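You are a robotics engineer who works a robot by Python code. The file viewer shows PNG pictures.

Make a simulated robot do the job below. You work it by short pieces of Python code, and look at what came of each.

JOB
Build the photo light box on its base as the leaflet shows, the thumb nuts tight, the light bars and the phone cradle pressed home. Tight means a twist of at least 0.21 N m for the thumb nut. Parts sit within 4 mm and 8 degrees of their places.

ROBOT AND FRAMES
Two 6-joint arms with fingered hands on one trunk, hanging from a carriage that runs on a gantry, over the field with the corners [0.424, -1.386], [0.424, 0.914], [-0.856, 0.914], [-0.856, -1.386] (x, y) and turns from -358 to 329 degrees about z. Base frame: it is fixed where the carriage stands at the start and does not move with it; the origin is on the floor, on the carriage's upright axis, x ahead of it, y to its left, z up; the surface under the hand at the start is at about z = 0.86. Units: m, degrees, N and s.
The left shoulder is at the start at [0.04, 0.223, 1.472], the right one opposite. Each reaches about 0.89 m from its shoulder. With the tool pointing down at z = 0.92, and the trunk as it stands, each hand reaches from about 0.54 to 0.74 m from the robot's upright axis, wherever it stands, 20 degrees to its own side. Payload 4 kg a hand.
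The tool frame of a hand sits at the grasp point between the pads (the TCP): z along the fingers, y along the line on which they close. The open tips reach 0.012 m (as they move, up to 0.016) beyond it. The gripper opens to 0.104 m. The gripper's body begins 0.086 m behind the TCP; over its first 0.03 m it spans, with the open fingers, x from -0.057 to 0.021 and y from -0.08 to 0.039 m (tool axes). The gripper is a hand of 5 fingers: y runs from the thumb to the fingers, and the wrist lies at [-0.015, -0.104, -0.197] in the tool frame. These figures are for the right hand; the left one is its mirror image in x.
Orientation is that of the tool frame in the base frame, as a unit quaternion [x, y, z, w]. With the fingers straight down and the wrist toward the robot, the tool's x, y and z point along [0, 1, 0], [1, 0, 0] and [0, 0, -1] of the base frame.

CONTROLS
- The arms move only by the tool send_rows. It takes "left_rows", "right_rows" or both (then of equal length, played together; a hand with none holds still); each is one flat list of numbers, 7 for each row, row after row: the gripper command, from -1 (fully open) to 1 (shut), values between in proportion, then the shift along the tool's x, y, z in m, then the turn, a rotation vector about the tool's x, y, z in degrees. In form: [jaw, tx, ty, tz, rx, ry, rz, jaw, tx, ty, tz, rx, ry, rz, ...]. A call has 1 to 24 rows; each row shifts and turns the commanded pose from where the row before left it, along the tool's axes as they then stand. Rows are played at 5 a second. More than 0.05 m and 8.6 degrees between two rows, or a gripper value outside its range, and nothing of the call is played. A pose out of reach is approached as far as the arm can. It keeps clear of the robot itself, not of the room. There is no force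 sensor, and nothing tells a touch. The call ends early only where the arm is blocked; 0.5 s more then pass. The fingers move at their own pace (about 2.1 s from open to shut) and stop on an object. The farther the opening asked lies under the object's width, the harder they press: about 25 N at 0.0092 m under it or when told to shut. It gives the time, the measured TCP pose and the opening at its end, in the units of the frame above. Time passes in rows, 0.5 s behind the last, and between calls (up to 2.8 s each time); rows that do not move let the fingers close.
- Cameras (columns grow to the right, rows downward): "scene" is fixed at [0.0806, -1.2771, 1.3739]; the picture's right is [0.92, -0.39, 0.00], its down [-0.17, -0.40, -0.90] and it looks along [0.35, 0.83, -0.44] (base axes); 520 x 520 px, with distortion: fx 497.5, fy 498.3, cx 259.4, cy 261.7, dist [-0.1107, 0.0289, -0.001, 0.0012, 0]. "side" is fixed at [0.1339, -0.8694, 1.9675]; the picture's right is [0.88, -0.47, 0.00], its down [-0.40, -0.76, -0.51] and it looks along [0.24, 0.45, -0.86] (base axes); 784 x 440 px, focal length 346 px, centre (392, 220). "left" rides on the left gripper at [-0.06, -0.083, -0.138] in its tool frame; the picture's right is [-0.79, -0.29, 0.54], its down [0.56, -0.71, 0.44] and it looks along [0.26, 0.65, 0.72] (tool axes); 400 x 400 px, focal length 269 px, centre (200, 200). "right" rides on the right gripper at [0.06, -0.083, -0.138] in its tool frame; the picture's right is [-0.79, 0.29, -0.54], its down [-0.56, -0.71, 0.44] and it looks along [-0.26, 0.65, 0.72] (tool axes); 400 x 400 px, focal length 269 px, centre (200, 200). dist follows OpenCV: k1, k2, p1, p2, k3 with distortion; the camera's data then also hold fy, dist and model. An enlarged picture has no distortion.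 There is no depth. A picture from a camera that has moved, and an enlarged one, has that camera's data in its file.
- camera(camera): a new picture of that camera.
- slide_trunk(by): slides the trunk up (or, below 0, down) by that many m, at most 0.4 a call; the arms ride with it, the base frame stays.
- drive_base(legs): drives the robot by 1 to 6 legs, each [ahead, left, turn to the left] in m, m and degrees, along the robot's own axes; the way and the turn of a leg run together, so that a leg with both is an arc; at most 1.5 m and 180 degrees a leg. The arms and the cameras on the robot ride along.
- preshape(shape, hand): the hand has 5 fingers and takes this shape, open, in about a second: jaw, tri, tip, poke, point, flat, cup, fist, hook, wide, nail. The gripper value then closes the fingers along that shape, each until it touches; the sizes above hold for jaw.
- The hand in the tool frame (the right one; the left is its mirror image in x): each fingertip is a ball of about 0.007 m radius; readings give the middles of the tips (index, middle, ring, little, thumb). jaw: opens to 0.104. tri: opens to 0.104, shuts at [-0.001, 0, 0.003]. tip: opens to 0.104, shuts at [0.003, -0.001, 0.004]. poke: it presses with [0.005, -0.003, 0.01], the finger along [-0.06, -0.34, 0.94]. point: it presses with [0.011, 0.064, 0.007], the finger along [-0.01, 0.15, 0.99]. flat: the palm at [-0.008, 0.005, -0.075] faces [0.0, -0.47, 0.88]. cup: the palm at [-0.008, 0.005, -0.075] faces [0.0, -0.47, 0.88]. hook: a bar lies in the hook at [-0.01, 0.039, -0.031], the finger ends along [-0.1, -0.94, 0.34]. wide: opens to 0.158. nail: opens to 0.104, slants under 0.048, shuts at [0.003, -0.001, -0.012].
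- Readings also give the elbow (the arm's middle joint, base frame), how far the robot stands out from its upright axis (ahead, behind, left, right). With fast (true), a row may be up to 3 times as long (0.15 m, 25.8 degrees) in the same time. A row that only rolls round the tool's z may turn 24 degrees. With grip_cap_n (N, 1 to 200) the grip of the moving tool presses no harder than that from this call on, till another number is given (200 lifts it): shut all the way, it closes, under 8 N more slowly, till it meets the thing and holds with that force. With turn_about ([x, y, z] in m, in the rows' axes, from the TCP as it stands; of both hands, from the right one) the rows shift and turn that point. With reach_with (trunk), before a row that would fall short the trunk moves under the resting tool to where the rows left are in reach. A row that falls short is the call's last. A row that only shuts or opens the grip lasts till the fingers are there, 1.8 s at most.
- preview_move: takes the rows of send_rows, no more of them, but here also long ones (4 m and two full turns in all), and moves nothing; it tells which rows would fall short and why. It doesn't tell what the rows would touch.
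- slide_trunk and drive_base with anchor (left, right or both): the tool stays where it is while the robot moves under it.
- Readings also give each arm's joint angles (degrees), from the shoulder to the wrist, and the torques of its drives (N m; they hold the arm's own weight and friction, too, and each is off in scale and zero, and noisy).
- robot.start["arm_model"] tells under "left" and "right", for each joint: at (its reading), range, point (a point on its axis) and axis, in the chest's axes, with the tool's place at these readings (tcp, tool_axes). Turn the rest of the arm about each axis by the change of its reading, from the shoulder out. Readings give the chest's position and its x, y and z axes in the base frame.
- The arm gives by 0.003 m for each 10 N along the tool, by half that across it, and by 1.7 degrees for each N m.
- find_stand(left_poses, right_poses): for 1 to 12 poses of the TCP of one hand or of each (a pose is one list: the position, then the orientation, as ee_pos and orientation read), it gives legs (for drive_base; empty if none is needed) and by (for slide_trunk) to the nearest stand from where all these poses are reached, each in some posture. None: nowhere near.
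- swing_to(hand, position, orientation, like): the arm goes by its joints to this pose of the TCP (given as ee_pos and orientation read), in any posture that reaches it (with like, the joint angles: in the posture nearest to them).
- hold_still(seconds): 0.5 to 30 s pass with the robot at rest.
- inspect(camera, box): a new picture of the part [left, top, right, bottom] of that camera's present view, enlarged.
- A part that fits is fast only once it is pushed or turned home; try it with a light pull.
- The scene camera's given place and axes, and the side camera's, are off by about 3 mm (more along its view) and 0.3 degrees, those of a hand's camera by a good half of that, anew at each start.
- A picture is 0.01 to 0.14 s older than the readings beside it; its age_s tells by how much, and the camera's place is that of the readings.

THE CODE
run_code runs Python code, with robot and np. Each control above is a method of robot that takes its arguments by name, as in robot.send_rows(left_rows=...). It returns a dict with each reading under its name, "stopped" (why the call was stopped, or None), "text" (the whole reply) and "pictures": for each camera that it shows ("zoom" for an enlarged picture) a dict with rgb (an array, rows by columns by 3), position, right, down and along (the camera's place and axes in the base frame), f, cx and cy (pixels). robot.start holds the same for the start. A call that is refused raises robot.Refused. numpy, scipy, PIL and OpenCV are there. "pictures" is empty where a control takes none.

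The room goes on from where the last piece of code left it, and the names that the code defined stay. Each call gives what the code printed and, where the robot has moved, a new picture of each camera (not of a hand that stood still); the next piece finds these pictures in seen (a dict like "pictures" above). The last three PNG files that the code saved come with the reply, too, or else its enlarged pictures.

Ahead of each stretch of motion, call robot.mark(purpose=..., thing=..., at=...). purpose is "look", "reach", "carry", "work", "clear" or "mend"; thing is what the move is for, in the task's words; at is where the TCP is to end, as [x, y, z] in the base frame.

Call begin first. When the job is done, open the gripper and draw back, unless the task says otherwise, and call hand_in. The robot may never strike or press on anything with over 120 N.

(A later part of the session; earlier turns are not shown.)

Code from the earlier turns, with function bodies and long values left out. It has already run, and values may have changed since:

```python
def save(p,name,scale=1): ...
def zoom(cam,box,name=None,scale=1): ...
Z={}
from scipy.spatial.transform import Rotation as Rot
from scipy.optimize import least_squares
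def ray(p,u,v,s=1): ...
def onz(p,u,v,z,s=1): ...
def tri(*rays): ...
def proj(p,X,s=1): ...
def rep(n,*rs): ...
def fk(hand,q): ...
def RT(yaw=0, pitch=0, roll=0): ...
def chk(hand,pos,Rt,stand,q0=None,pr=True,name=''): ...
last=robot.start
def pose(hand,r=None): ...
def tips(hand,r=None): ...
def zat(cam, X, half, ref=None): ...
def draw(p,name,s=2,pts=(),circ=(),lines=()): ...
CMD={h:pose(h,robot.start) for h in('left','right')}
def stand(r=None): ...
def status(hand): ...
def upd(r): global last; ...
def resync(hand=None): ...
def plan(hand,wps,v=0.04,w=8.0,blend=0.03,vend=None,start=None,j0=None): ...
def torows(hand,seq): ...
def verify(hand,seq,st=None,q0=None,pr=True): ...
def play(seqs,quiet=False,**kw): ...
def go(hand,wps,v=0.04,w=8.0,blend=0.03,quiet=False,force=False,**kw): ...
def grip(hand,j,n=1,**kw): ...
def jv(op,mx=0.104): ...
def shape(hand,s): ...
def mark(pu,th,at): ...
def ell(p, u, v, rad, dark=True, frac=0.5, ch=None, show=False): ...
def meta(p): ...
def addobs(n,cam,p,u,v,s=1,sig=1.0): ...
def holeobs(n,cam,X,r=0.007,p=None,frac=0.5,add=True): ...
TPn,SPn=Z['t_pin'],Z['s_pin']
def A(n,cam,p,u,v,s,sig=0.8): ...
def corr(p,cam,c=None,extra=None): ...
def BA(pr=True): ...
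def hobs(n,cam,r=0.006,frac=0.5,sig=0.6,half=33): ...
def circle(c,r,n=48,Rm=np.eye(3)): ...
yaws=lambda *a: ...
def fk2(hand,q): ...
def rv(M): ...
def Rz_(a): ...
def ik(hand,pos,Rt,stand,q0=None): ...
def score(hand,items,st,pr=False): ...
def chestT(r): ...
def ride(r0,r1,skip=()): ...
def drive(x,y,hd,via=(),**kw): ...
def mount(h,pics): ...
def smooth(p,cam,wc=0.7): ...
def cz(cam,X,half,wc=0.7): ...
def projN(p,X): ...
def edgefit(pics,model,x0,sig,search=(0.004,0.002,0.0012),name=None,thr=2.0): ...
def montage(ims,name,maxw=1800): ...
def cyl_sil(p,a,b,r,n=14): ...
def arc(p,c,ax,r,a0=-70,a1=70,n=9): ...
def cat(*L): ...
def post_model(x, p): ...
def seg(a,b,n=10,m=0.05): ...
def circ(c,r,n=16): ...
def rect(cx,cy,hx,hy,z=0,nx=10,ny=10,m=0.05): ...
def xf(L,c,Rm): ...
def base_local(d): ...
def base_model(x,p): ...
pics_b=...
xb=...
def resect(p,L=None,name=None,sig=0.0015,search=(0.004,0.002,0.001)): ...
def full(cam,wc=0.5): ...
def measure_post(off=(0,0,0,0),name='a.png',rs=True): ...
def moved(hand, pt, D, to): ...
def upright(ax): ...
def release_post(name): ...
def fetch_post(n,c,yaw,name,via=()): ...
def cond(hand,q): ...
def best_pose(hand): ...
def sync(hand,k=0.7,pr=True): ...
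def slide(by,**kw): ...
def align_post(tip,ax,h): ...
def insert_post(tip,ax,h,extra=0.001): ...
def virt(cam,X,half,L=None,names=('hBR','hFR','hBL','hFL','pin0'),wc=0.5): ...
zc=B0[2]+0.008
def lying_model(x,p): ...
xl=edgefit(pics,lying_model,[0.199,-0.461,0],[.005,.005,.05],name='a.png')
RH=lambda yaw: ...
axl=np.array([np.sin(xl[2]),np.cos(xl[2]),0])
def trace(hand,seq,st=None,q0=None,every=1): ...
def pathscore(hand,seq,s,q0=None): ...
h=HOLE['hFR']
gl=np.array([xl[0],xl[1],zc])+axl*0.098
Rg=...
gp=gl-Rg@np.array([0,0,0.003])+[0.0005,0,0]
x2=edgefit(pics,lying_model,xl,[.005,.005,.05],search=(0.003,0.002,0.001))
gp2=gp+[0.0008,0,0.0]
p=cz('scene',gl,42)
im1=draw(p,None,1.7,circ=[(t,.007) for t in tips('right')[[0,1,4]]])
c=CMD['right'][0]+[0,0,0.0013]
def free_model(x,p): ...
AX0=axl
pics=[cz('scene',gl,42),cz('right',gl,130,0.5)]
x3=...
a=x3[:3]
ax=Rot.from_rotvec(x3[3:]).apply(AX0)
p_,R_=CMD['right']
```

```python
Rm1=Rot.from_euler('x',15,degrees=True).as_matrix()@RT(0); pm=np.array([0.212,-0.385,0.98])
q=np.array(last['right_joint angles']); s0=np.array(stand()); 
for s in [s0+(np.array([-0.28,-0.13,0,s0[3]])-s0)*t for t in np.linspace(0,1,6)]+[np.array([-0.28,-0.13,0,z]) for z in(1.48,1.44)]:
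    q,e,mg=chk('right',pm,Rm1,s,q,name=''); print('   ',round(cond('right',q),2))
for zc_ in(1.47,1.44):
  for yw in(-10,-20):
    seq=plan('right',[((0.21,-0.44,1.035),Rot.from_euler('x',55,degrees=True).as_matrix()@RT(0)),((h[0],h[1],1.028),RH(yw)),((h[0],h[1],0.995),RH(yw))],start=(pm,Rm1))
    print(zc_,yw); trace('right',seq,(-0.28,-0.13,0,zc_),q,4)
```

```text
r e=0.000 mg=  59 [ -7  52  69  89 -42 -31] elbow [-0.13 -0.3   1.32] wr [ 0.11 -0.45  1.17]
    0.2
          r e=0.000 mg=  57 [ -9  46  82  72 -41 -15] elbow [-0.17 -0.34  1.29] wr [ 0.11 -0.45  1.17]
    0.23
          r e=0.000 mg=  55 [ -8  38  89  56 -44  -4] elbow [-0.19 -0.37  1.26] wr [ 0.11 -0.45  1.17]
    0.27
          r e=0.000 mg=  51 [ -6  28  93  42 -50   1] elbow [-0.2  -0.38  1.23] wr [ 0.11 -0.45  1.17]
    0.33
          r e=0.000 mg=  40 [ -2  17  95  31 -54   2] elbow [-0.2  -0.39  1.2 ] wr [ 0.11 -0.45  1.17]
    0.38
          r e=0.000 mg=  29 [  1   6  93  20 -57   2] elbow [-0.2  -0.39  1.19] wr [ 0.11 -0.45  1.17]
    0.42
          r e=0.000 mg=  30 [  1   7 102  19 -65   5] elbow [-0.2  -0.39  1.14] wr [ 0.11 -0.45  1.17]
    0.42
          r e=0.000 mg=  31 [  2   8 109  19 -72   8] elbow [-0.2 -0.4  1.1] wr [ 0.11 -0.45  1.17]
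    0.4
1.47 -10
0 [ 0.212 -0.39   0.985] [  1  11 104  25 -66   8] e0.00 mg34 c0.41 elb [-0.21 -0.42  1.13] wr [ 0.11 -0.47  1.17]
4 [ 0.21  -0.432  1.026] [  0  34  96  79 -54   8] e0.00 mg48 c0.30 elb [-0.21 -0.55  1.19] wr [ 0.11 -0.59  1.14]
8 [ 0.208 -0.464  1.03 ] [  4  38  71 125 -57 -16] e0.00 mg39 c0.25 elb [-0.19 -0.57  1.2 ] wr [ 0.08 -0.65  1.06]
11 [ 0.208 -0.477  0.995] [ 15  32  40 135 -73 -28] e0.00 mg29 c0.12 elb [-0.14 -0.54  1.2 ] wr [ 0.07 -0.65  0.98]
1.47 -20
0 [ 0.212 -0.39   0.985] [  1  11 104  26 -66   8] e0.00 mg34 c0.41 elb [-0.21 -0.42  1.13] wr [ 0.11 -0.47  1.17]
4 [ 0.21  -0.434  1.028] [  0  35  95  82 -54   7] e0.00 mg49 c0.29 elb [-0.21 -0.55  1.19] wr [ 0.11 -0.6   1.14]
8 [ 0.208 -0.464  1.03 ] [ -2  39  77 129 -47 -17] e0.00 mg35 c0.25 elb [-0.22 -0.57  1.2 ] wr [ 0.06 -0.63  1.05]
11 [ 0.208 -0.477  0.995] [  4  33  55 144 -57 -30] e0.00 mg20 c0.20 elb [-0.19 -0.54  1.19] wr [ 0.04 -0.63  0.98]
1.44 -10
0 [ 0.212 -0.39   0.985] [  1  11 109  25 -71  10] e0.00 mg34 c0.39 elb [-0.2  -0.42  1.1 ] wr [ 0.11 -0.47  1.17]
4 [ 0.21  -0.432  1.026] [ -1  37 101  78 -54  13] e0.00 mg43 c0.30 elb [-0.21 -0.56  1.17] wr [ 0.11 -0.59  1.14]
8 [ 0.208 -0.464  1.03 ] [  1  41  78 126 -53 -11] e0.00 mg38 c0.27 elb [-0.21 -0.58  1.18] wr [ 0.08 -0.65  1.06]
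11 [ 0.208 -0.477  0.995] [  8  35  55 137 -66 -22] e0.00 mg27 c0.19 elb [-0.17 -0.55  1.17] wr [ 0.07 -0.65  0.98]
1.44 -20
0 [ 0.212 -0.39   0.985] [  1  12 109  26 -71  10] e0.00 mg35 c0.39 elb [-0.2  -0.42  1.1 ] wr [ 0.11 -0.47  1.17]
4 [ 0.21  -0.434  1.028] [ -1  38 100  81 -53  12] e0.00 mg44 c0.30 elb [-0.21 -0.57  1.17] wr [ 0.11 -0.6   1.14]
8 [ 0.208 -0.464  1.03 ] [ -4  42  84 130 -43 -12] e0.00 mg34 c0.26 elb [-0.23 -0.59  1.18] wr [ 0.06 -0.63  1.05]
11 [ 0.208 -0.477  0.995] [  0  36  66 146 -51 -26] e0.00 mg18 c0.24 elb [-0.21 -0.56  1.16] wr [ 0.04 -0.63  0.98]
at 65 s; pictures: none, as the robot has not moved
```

```python
mark('mend','fallen post',[h[0],h[1],0.995])
go('right',[(CMD['right'][0]+[0,0,0.025],),(pm,Rm1)],v=0.025,w=5,quiet=True)
drive(-0.28,-0.13,0,anchor='right'); print(last['right_fingertips'])
slide(-0.07,anchor='right'); status('right'); print(last['right_fingertips']); sync('right',1.0)
p_,R_=CMD['right']; AX0=R_[:,0]
pics=[cz('scene',p_,50),cz('right',p_,130,0.5)]
x3=edgefit(pics,free_model,np.r_[p_+R_@[-0.098,0,0.007],0,0,0],[.005,.005,.005,.05,.05,.05],search=(0.006,0.003,0.002,0.001),name='b.png')
a=x3[:3]; ax=Rot.from_rotvec(x3[3:]).apply(AX0); print('in tool',R_.T@(a+ax*0.098-p_),R_.T@ax)
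```

```text
stand [-0.2806 -0.1341  0.      1.53  ] [[1.0, 0.0, -0.0003], [0.0, 1.0, 0.0], [0.0003, 0.0, 1.0]] [-0.2809, -0.1342, 0.4]
left pos [0.3127 0.2905 1.1525] err mm [0.9 0.6 0.8] rot err [ 0.09  0.05 -0.  ] open 0.1035 | stop None t 74.3
  q [23.6, 24.1, 0.0, 89.4, 24.1, -76.0, -0.3] tq [14.28, 6.77, -0.89, 9.38, -0.7, 0.63, 0.03] chest [-0.2806, -0.1341, 1.53]
right pos [ 0.2121 -0.3884  0.9787] err mm [ 0.1 -3.4 -1.3] rot err [-0.14  0.07  0.09] open 0.0119 | stop None t 74.3
  q [0.9, 5.9, 0.0, 93.2, 19.9, -56.9, 1.5] tq [10.02, 2.47, 0.26, 8.43, -0.57, 0.86, 0.02] chest [-0.2806, -0.1341, 1.53]
[[0.0066, 0.0115, 0.0033], [-0.0096, 0.0118, 0.0025], [-0.0273, -0.0054, -0.0659], [-0.0433, -0.0056, -0.0709], [-0.0007, -0.0133, 0.0031]]
stand [-0.2793 -0.1339  0.      1.4605] None
right pos [ 0.2116 -0.3885  0.9795] err mm [-0.4 -3.5 -0.5] rot err [-0.14  0.07  0.09] open 0.0119 | stop None t 76.1
  q [1.1, 7.1, 0.0, 105.5, 18.9, -68.6, 6.3] tq [10.58, 3.16, 0.3, 8.06, -0.56, 0.91, -0.02] chest [-0.2793, -0.1339, 1.4605]
[[0.0066, 0.0115, 0.0033], [-0.0096, 0.0118, 0.0025], [-0.0273, -0.0054, -0.0659], [-0.0433, -0.0056, -0.0709], [-0.0007, -0.0133, 0.0031]]
sync right [[-0.4, -3.5, -0.5], [0.2, -3.6, -0.2], [-0.2, -3.6, -0.8]] [-0.13 -0.03  0.1 ]
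  edges 54 / 58 inl 48 med mm 0.05
  edges 45 / 58 inl 31 med mm 0.25
in tool [-0.      0.0011  0.0091] [ 0.9992  0.03   -0.0266]
at 76 s; pictures: scene, right, left, side, b.png
```

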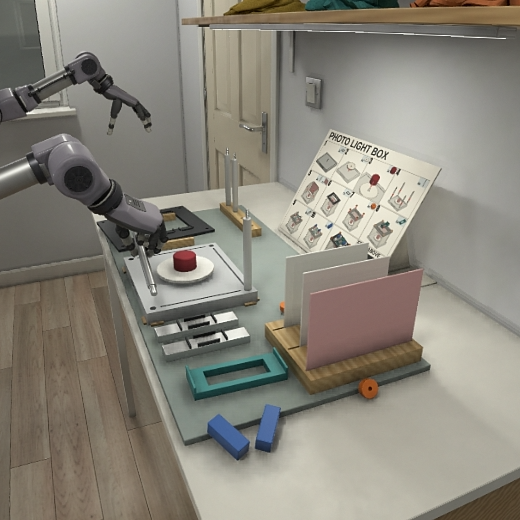

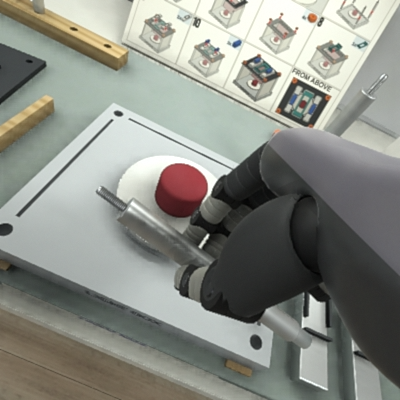

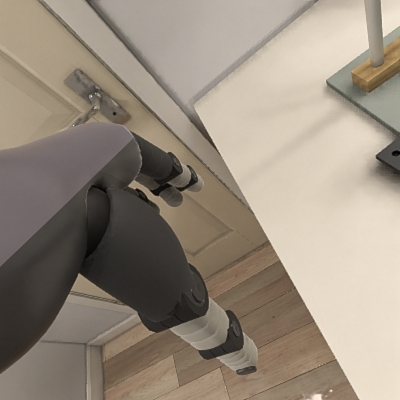

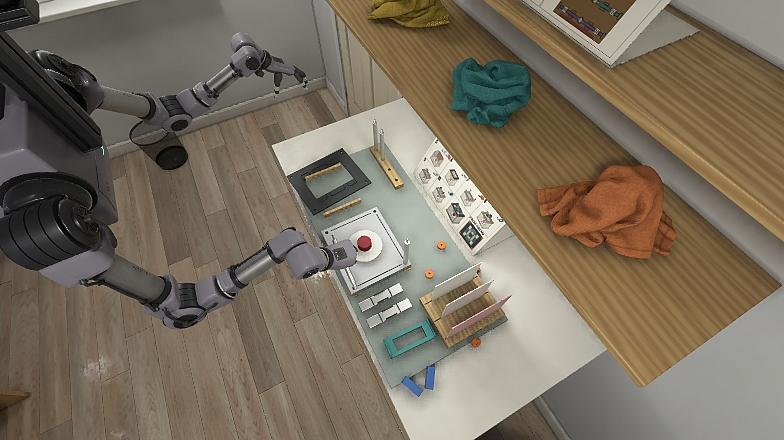

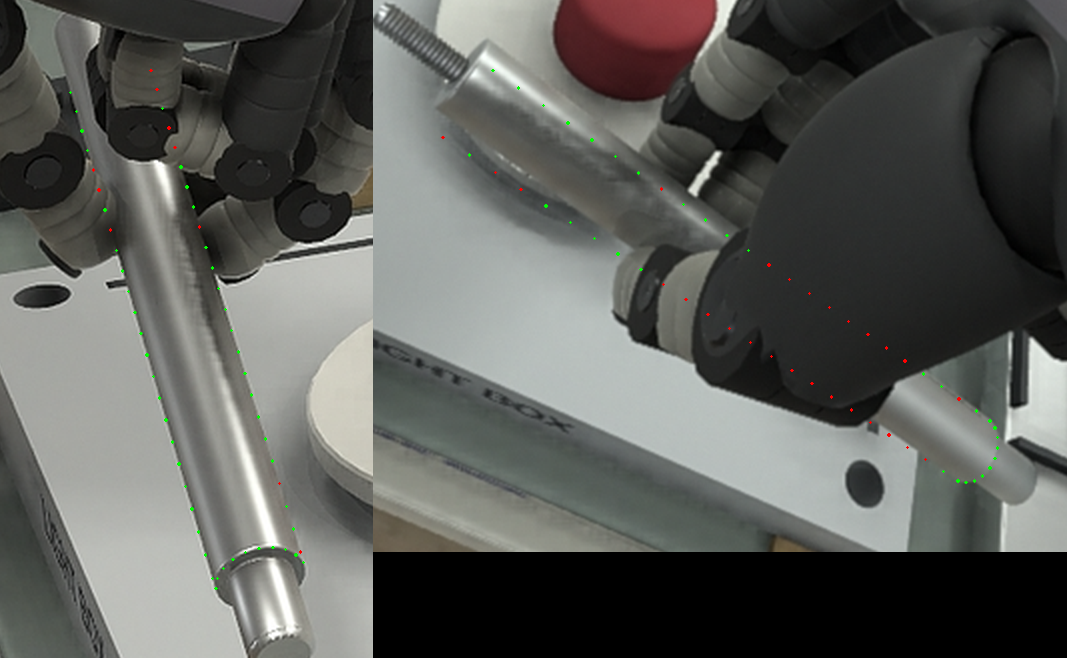

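```python
Rf=RH(-15); pf=np.array([h[0],h[1],1.028])-Rf@np.array([0,0,0.005])
go('right',[((0.21,-0.44,1.037),Rot.from_euler('x',55,degrees=True).as_matrix()@RT(0)),(pf,Rf)],v=0.025,w=7); sync('right'); print(last['right_fingertips'])
def post_model2(x,p):
    a=x[:3]; b=np.array([x[3],x[4],x[2]+0.150]); ax=(b-a)/np.linalg.norm(b-a)
    L=[cyl_sil(p,a+ax*0.004,a+ax*0.146,0.008,30),arc(p,a,ax,0.008),arc(p,b,ax,0.008,110,250)]
    if p['along'][2]>-0.6 and p['f']>1500: L.append(cyl_sil(p,a-ax*0.016,a-ax*0.006,0.00575,4))
    return cat(*L)
def measure_post2(x0):
    c=CMD['right'][0]; mid=np.array([h[0],h[1],c[2]-0.035])
    pics=[cz('scene',mid,70),cz('side',mid,33),cz('right',mid+[0,0,0.02],170,0.5)]
    x=edgefit(pics,post_model2,x0,[.01,.01,.004,.01,.01],search=(0.005,0.003,0.0015,0.001),name='b.png')
    a=x[:3]; b=np.array([x[3],x[4],x[2]+0.150]); ax=(b-a)/np.linalg.norm(b-a); tip=a-ax*0.02
    print('tip',tip,'top',b,'tilt deg',np.degrees(ax[:2]),'off',tip-h); return tip,ax,pics
tip,ax,pics=measure_post2([h[0],h[1]+0.002,0.93,h[0],h[1]-0.001])
montage([draw(pics[0],None,1.7),draw(pics[2],None,2.2)],'a.png')
```

```text
verify right rows 13 margin 21.3 err 0.0 min|q6| 48 max step 12 end q [  2.  38.   0.  65. 143. -56. -22.]
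right pos [ 0.2061 -0.4816  1.0269] err mm [-0.2  0.1 -1.1] rot err [ 0.36  0.07 -0.06] open 0.0119 | stop None t 79.1
  q [1.7, 37.5, 0.0, 64.7, 142.8, -55.9, -21.9] tq [9.88, 11.43, 0.12, 5.67, 1.11, -0.65, 0.02] chest [-0.2794, -0.1338, 1.4605]
sync right [[-0.2, 0.1, -1.1], [0.2, 0.3, -0.4], [0.2, 0.7, -0.8]] [ 0.35  0.09 -0.09]
[[0.0066, 0.0115, 0.0033], [-0.0096, 0.0118, 0.0025], [-0.0273, -0.0054, -0.0659], [-0.0433, -0.0056, -0.0709], [-0.0007, -0.0133, 0.0031]]
  edges 44 / 86 inl 36 med mm 0.13
  edges 70 / 78 inl 44 med mm 0.2
  edges 62 / 78 inl 51 med mm 0.15
tip [ 0.2074 -0.4689  0.9085] top [ 0.2074 -0.4828  1.0785] tilt deg [-0.0207 -4.677 ] off [-0.0002  0.008   0.0112]
at 79 s; pictures: scene, right, side, b.png, a.png
```

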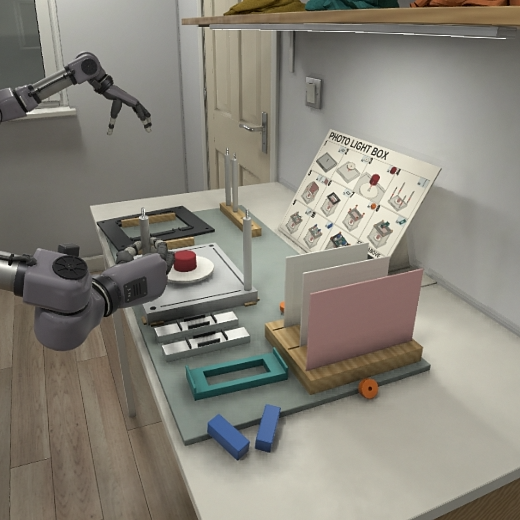

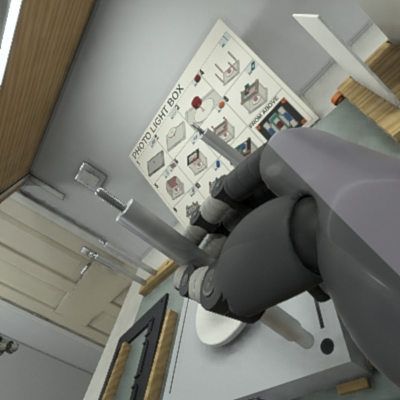

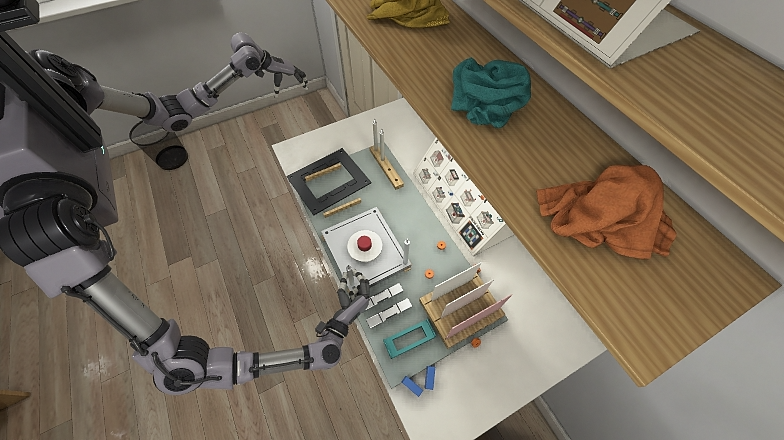

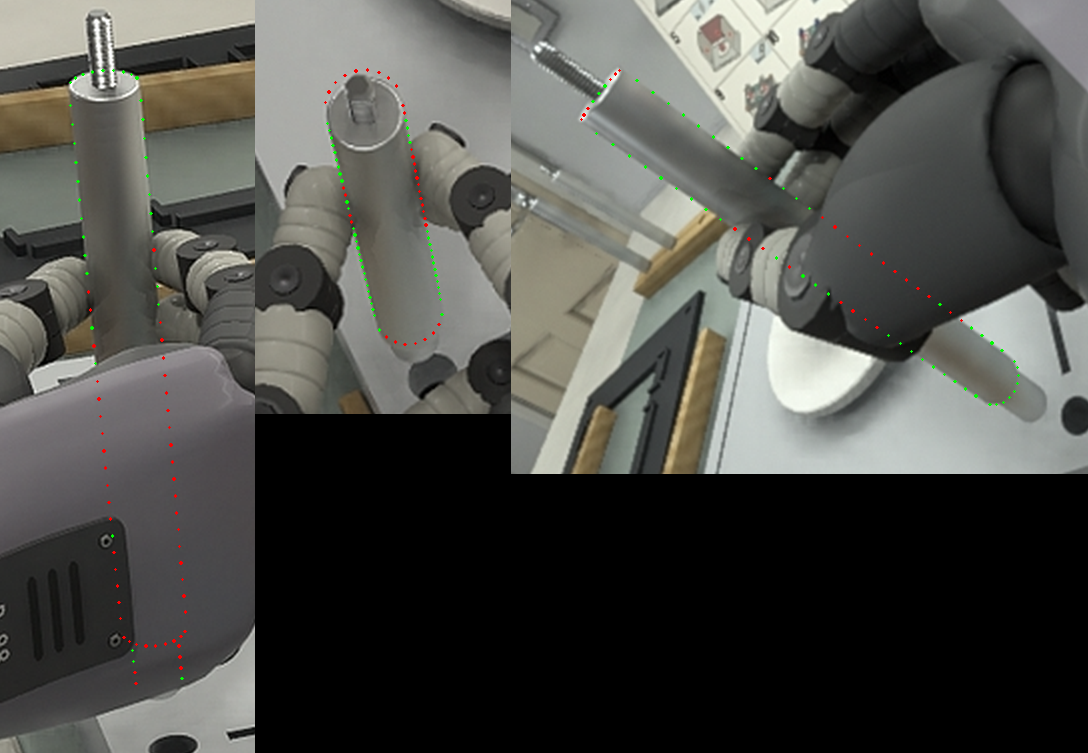

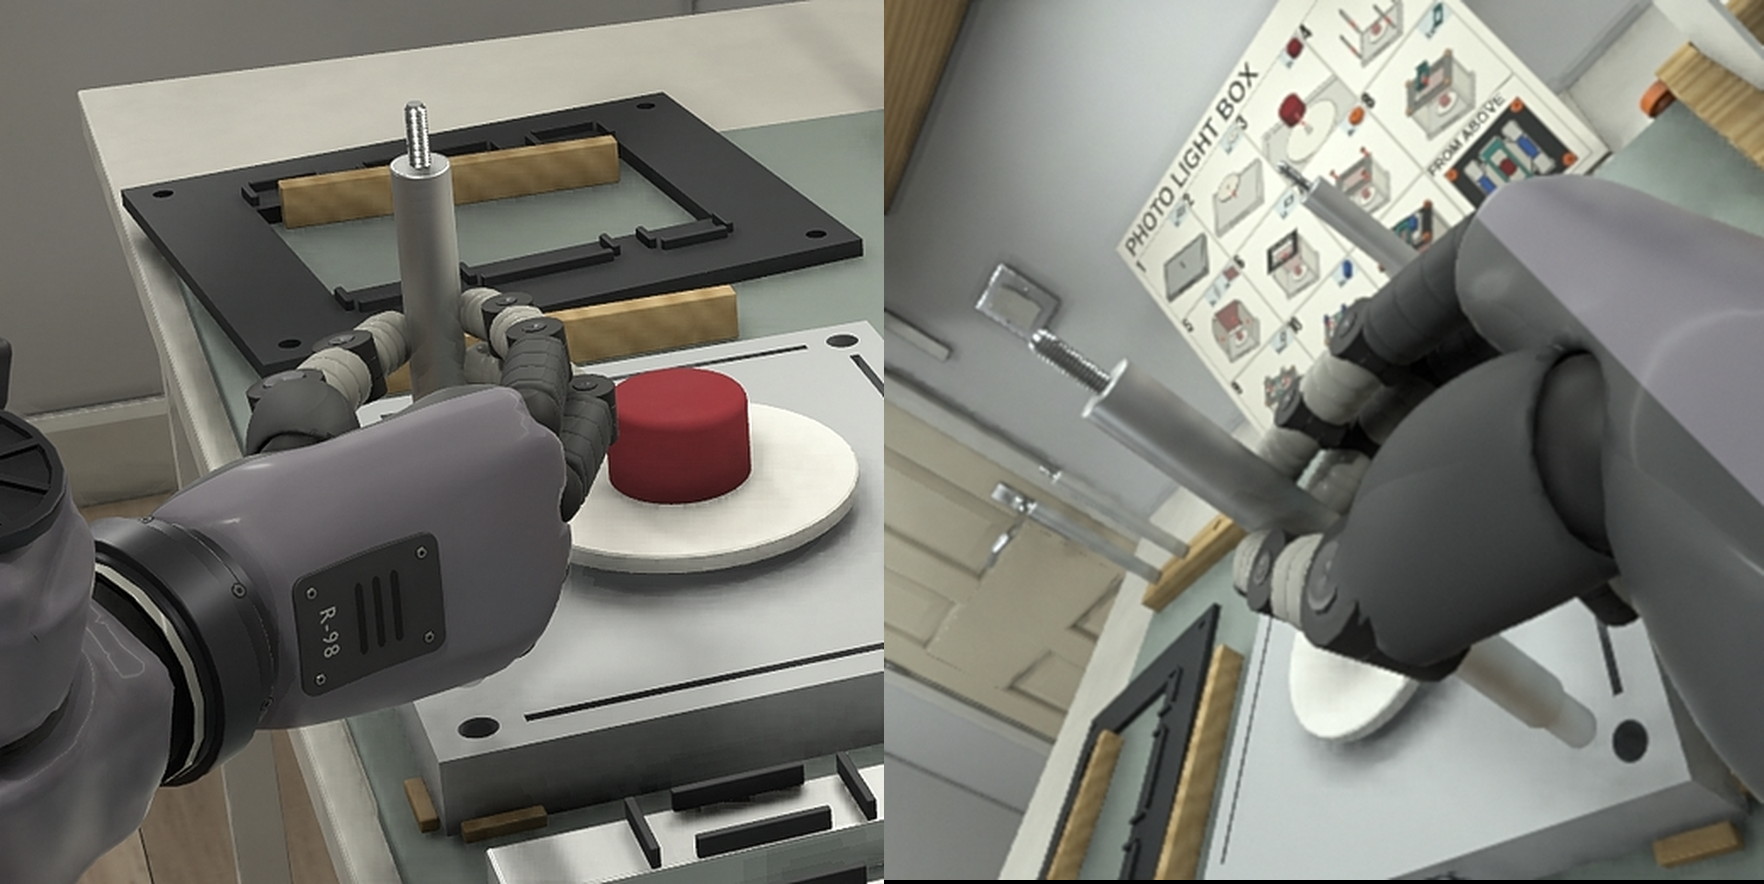

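```python
def postlines(p,tip,ax):
    L=[]
    for s0,s1,r in((0.002,0.02,0.00575),(0.02,0.17,0.008),(0.17,0.188,0.0029)):
        X,_=cyl_sil(p,tip+ax*s0,tip+ax*s1,r,2); L+=[X[:2],X[2:]]
        L.append(circle(tip+ax*s0,r,24,upright(ax).T)); L.append(circle(tip+ax*s1,r,24,upright(ax).T))
    return L
pa=cz('side',tip+ax*0.09,18); pb=cz('right',h+[0,0.004,0.01],33,0.5); pc=cz('scene',tip+ax*0.17,22); pd=cz('scene',h+[0,0,0.01],22)
Z.update(pa=pa,pb=pb,pc=pc,pd=pd)
draw(pa,'a.png',2,pts=[h,tip,tip+ax*.188]); draw(pb,'b.png',2,pts=[h,tip]); montage([draw(pc,None,1.5,pts=[tip+ax*.188]),draw(pd,None,1.5,pts=[h,tip])],'c.png')
```

```text
at 79 s; pictures: a.png, b.png, c.png
```

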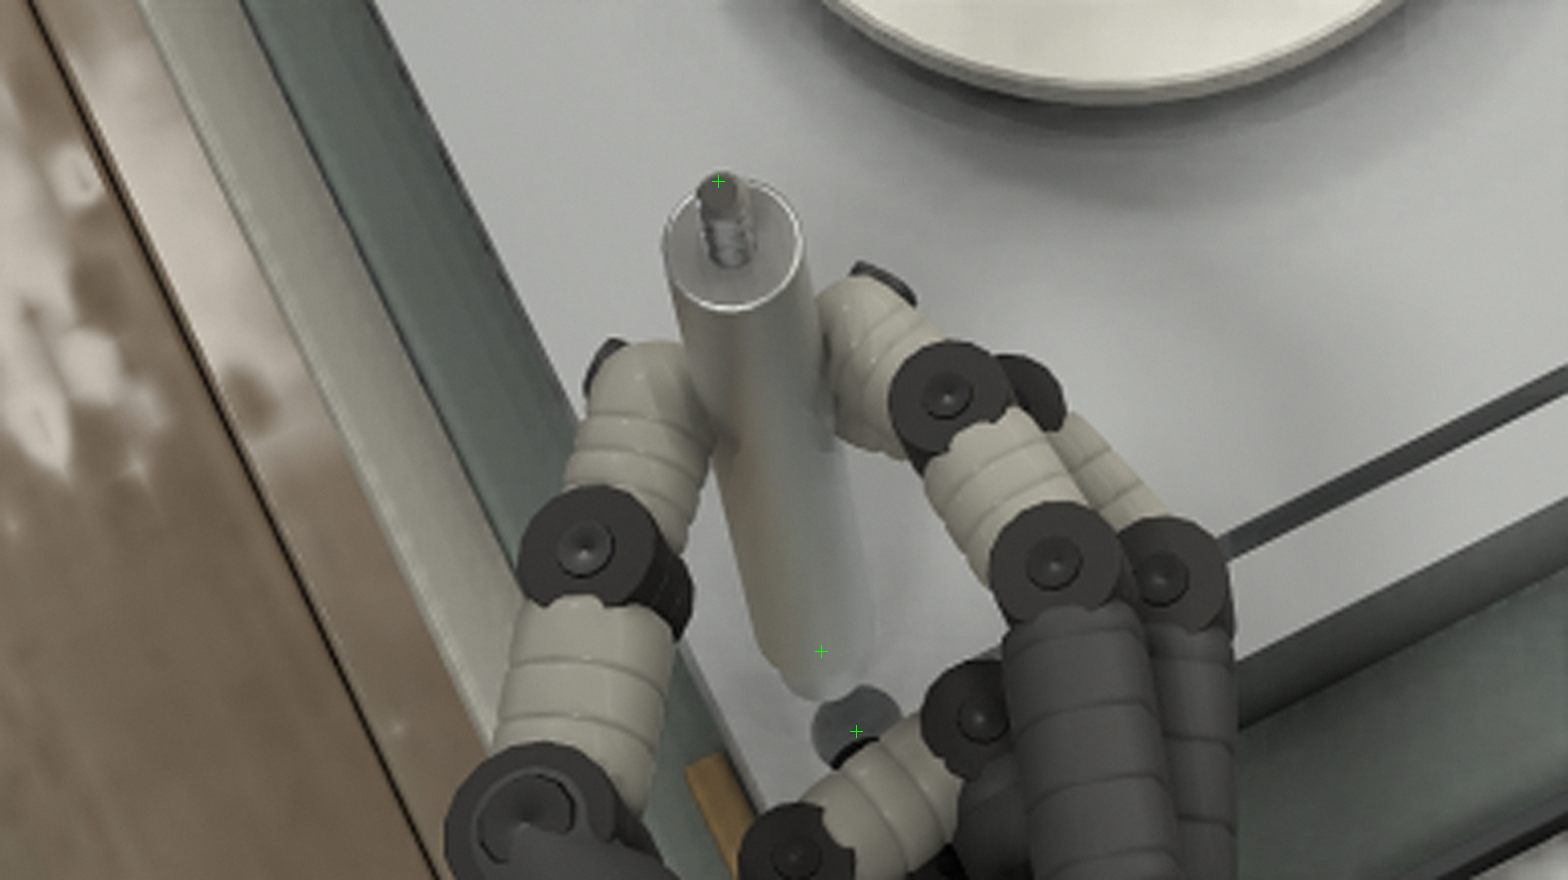

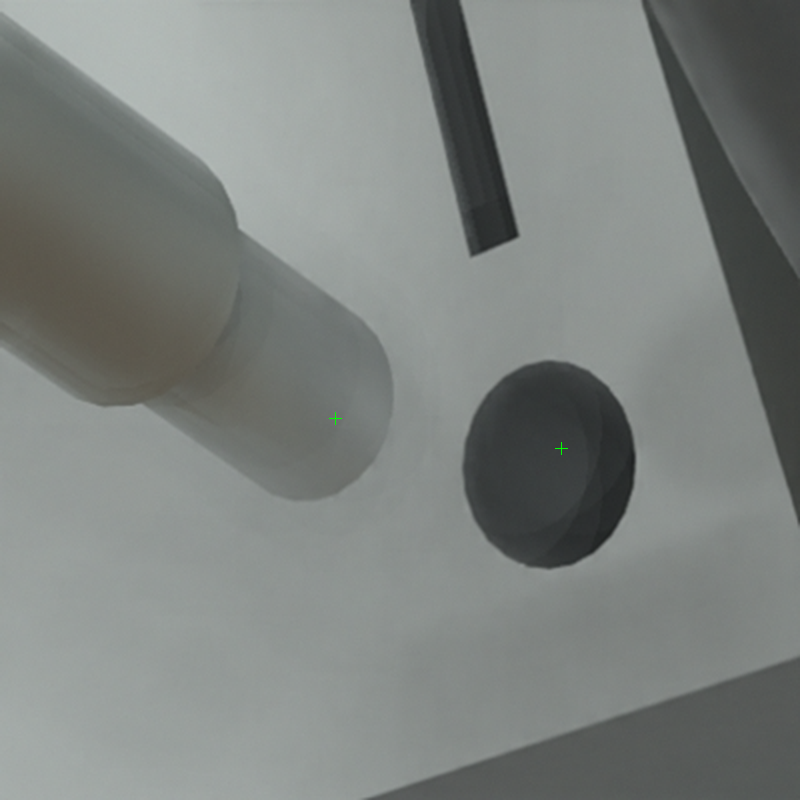

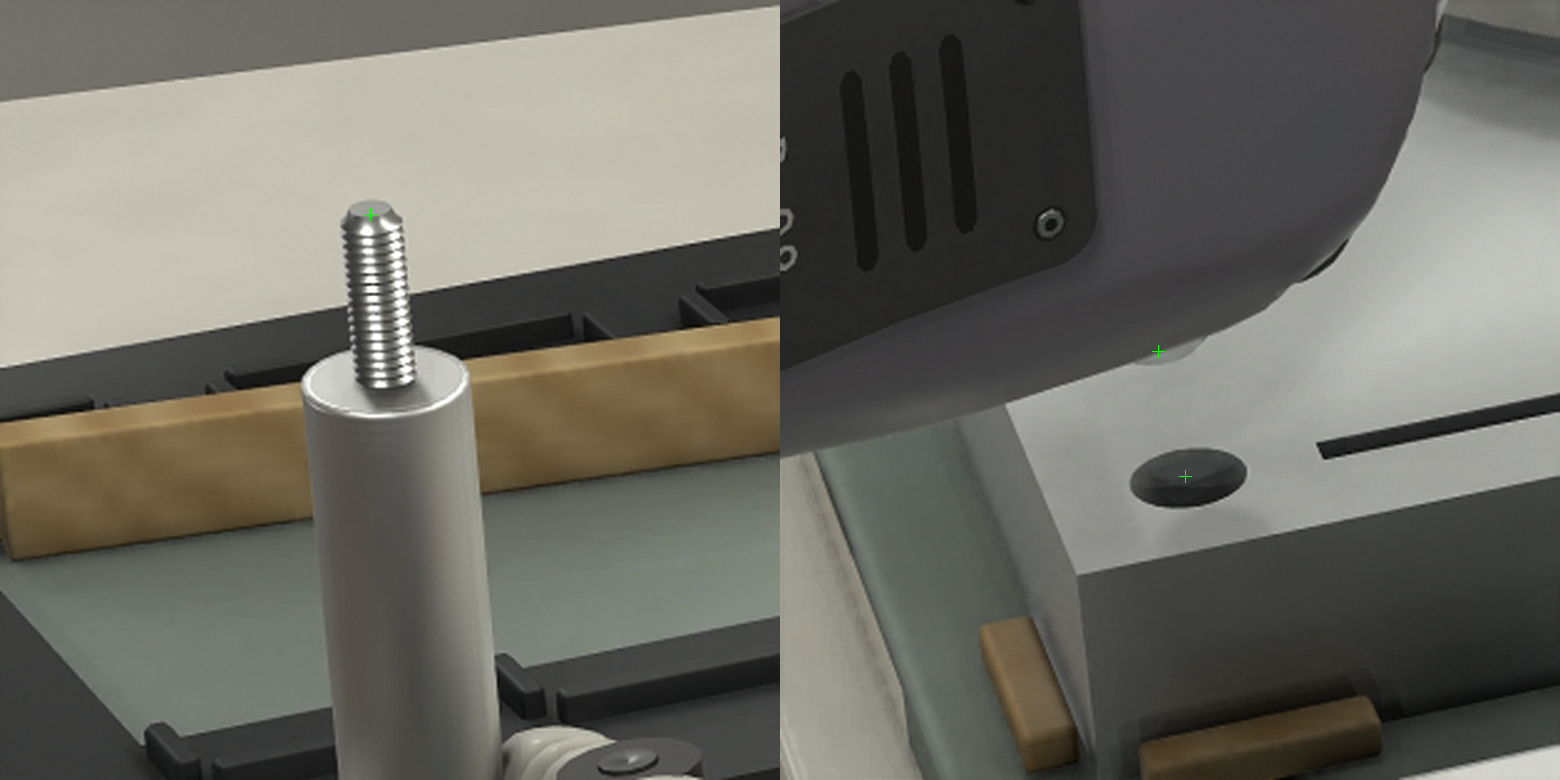

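```python
A('hFR','right',pb['raw'],549,464.5,2,1.0)
BA(['hFR','hBL'])
pics_b=[dict(corr(p.get('raw',None) or meta(p),c),rgb=p['rgb']) for p,c in zip(pics_b[:5],['scene']*4+['side'])]+[corr(TPn,'side'),corr(SPn,'scene')]
xb=edgefit(pics_b,base_model,xb,[.003,.003,.002,1]+[.002]*10,search=(0.002,0.0012,0.0008)); print(xb)
B0=xb[:3].copy(); BL=xf(base_local(xb[4:]),B0,Rz_(xb[3]))
HOLE={n:B0+Rz_(xb[3])@np.array([a*xb[4],b*xb[5],0]) for n,a,b in(('hBR',1,-1),('hFR',-1,-1),('hBL',1,1),('hFL',-1,1))}; h=HOLE['hFR']
def re(p,cam): return dict(corr(p['raw'],cam),rgb=p['rgb'],raw=p['raw'])
pa,pb,pc,pd=re(pa,'side'),re(pb,'right'),re(pc,'scene'),re(pd,'scene')
def tie(p,X,u,v,s=1):
    # shift the camera across its view so that X falls on pixel (u,v)
    o,d=ray(p,u,v,s); e=(X-o)-d*((X-o)@d); q=dict(p); q['position']=o+e; print('  tie mm',np.round(e*1e3,2)); return q
pb=tie(pb,h,549,464.5,2)
st_,e=tri(ray(pc,370,209,1.5),ray(pa,720,194,2)); sh,e2=tri(ray(pc,386,381,1.5),ray(pa,733,243,2)); print(st_,e,sh,e2)
t2,e=tri(ray(pb,318,408,2),ray(pa,824,656,2)); print(t2,e,np.linalg.norm(t2-sh))
o,d=ray(pb,318,408,2); s=least_squares(lambda s:np.linalg.norm(o+d*s-sh)-0.168,[0.25]).x; print(o+d*s,h)
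```

```text
scene [-2.   0.4 -2.7] [ 0.2   0.14 -0.07]
side [ 0.3 -1.7 -3.6] [-0.13  0.11 -0.1 ]
right [-0.7 -1.3  1.3] [ 0.01 -0.01 -0.06]
left [-0. -0.  0.] [-0.  0. -0.]
big res []
hBL [ 0.3978 -0.2462  0.8972] [1.  0.8 0.6]
hFR [ 0.2078 -0.4759  0.8972] [0.9 0.7 0.6]
  edges 130 / 292 inl 130 med mm 0.05
  edges 173 / 292 inl 172 med mm 0.04
  edges 93 / 292 inl 93 med mm 0.06
  edges 123 / 292 inl 123 med mm 0.05
  edges 205 / 292 inl 201 med mm 0.04
  edges 191 / 292 inl 191 med mm 0.05
  edges 149 / 292 inl 149 med mm 0.04
[ 0.3028 -0.3611  0.8973 -0.0543  0.0949  0.1148  0.1098  0.1298  0.0059  0.0806  0.1005  0.0019  0.1148  0.0948]
  tie mm [ 0.34 -0.06  0.17]
[ 0.2069 -0.4857  1.0977] [0.0002, 0.0002] [ 0.2071 -0.4838  1.0795] [0.0001, 0.0001]
[ 0.2073 -0.4699  0.9117] [0.0, 0.0] 0.1683677116394769
[ 0.207  -0.4702  0.9121] [ 0.2079 -0.4758  0.8973]
at 79 s; pictures: none, as the robot has not moved
```

```python
ax=(sh-t2)/np.linalg.norm(sh-t2); tip=t2-ax*0.002
p1,R1_=moved('right',tip,upright(ax),h+[0,0,0.002]); go('right',[(p1,R1_)],v=0.005,w=2.5)
pa=cz('side',h+[0,0,.09],18); pb=cz('right',h+[0,0.0,0.01],33,0.5); pc=cz('scene',h+[0,0,.17],22); pd=cz('scene',h+[0,0,0.01],22)
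t0=h+[0,0,0.002]; up=np.array([0,0,1.]); up2=np.array([1e-6,0,1.])
montage([draw(pa,None,1.3,lines=postlines(pa,t0,up2)),draw(pb,None,1.5,lines=postlines(pb,t0,up2)+[circle(h,.006)])],'a.png')
montage([draw(pc,None,1.5,lines=postlines(pc,t0,up2)),draw(pd,None,1.5,lines=postlines(pd,t0,up2))],'c.png')
```

```text
verify right rows 4 margin 21.8 err 0.0 min|q6| 53 max step 1 end q [  1.  37.   0.  67. 139. -53. -23.]
right pos [ 0.2068 -0.4775  1.0168] err mm [-0.3  0.2 -0.8] rot err [-0.4   0.13  0.05] open 0.0119 | stop None t 80.9
  q [0.9, 37.5, 0.0, 67.4, 138.7, -52.9, -22.7] tq [8.87, 11.92, 0.2, 6.29, 1.2, -0.45, -0.05] chest [-0.2794, -0.1339, 1.4605]
at 81 s; pictures: scene, right, side, a.png, c.png
```

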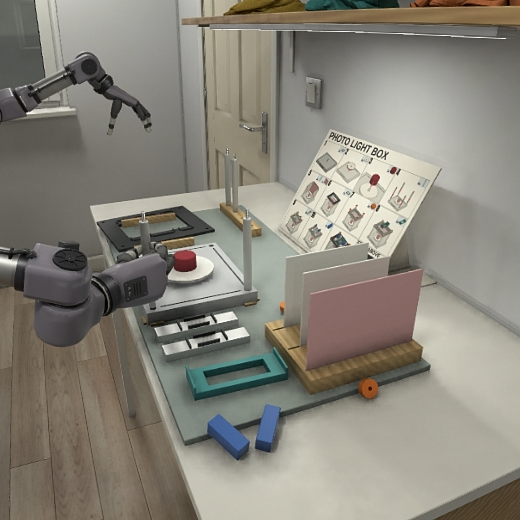

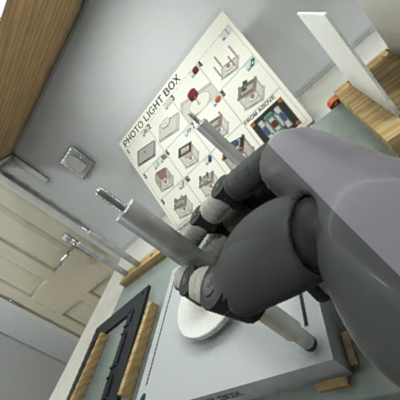

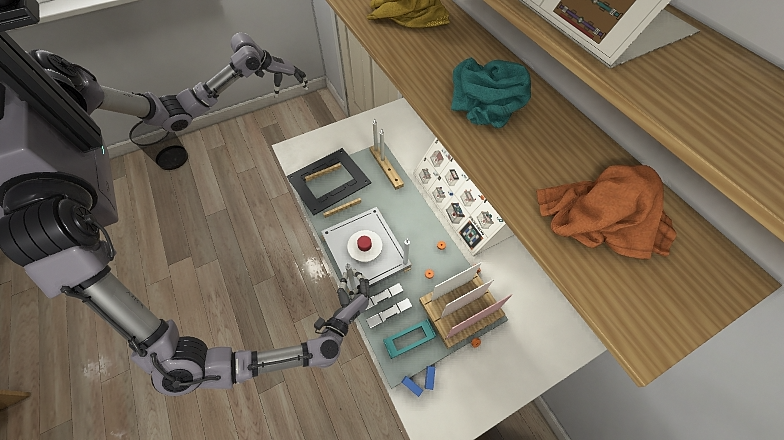

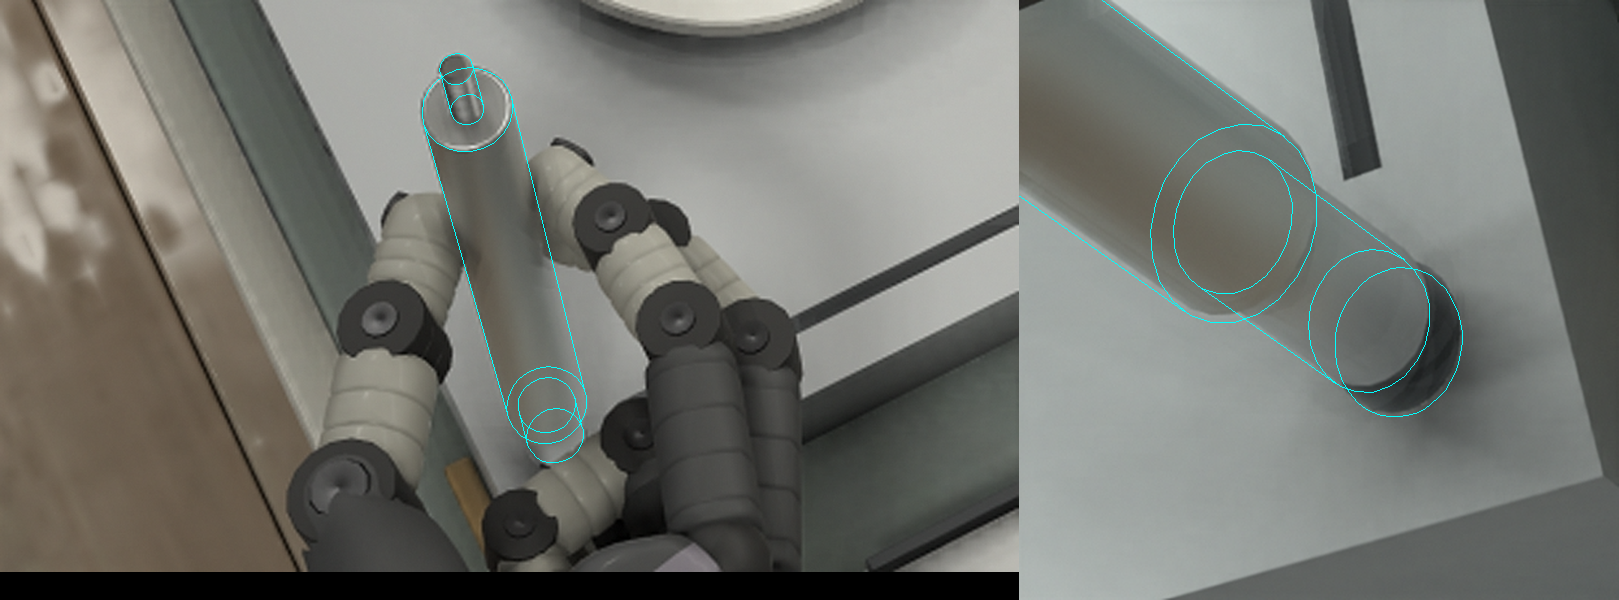

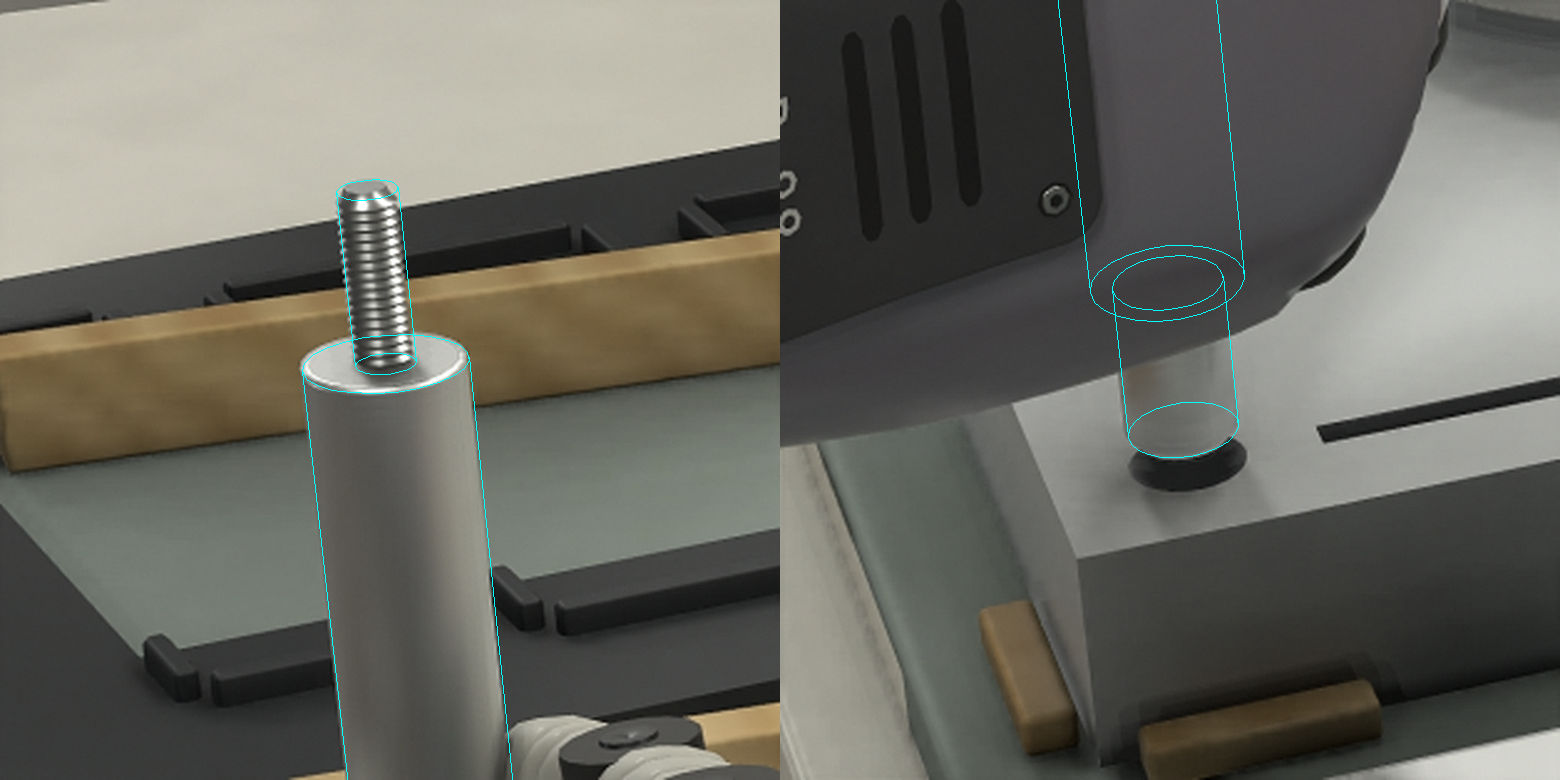

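```python
c=CMD['right'][0]+[0.0002,0,0]
go('right',[(c+[0,0,-0.011],)],v=0.004)
pb=cz('right',h+[0,0.0,0.01],33,0.5); pc=cz('scene',h+[0,0,.16],22); t0=h+[0,0,-0.009]
montage([draw(pc,None,1.2,lines=postlines(pc,t0,up2)),draw(pb,None,1.5,lines=[circle(h,.006)])],'a.png')
```

```text
verify right rows 4 margin 25.1 err 0.0 min|q6| 53 max step 1 end q [  2.  36.   0.  64. 138. -55. -24.]
right pos [ 0.2069 -0.478   1.0076] err mm [-0.4 -0.3  1. ] rot err [-0.4   0.13  0.05] open 0.0119 | stop None t 82.0
  q [2.2, 36.4, 0.0, 64.3, 138.3, -54.6, -24.2] tq [9.48, 11.08, 0.24, 5.94, 1.13, -0.53, -0.04] chest [-0.2793, -0.1339, 1.4605]
at 82 s; pictures: scene, right, side, a.png
```

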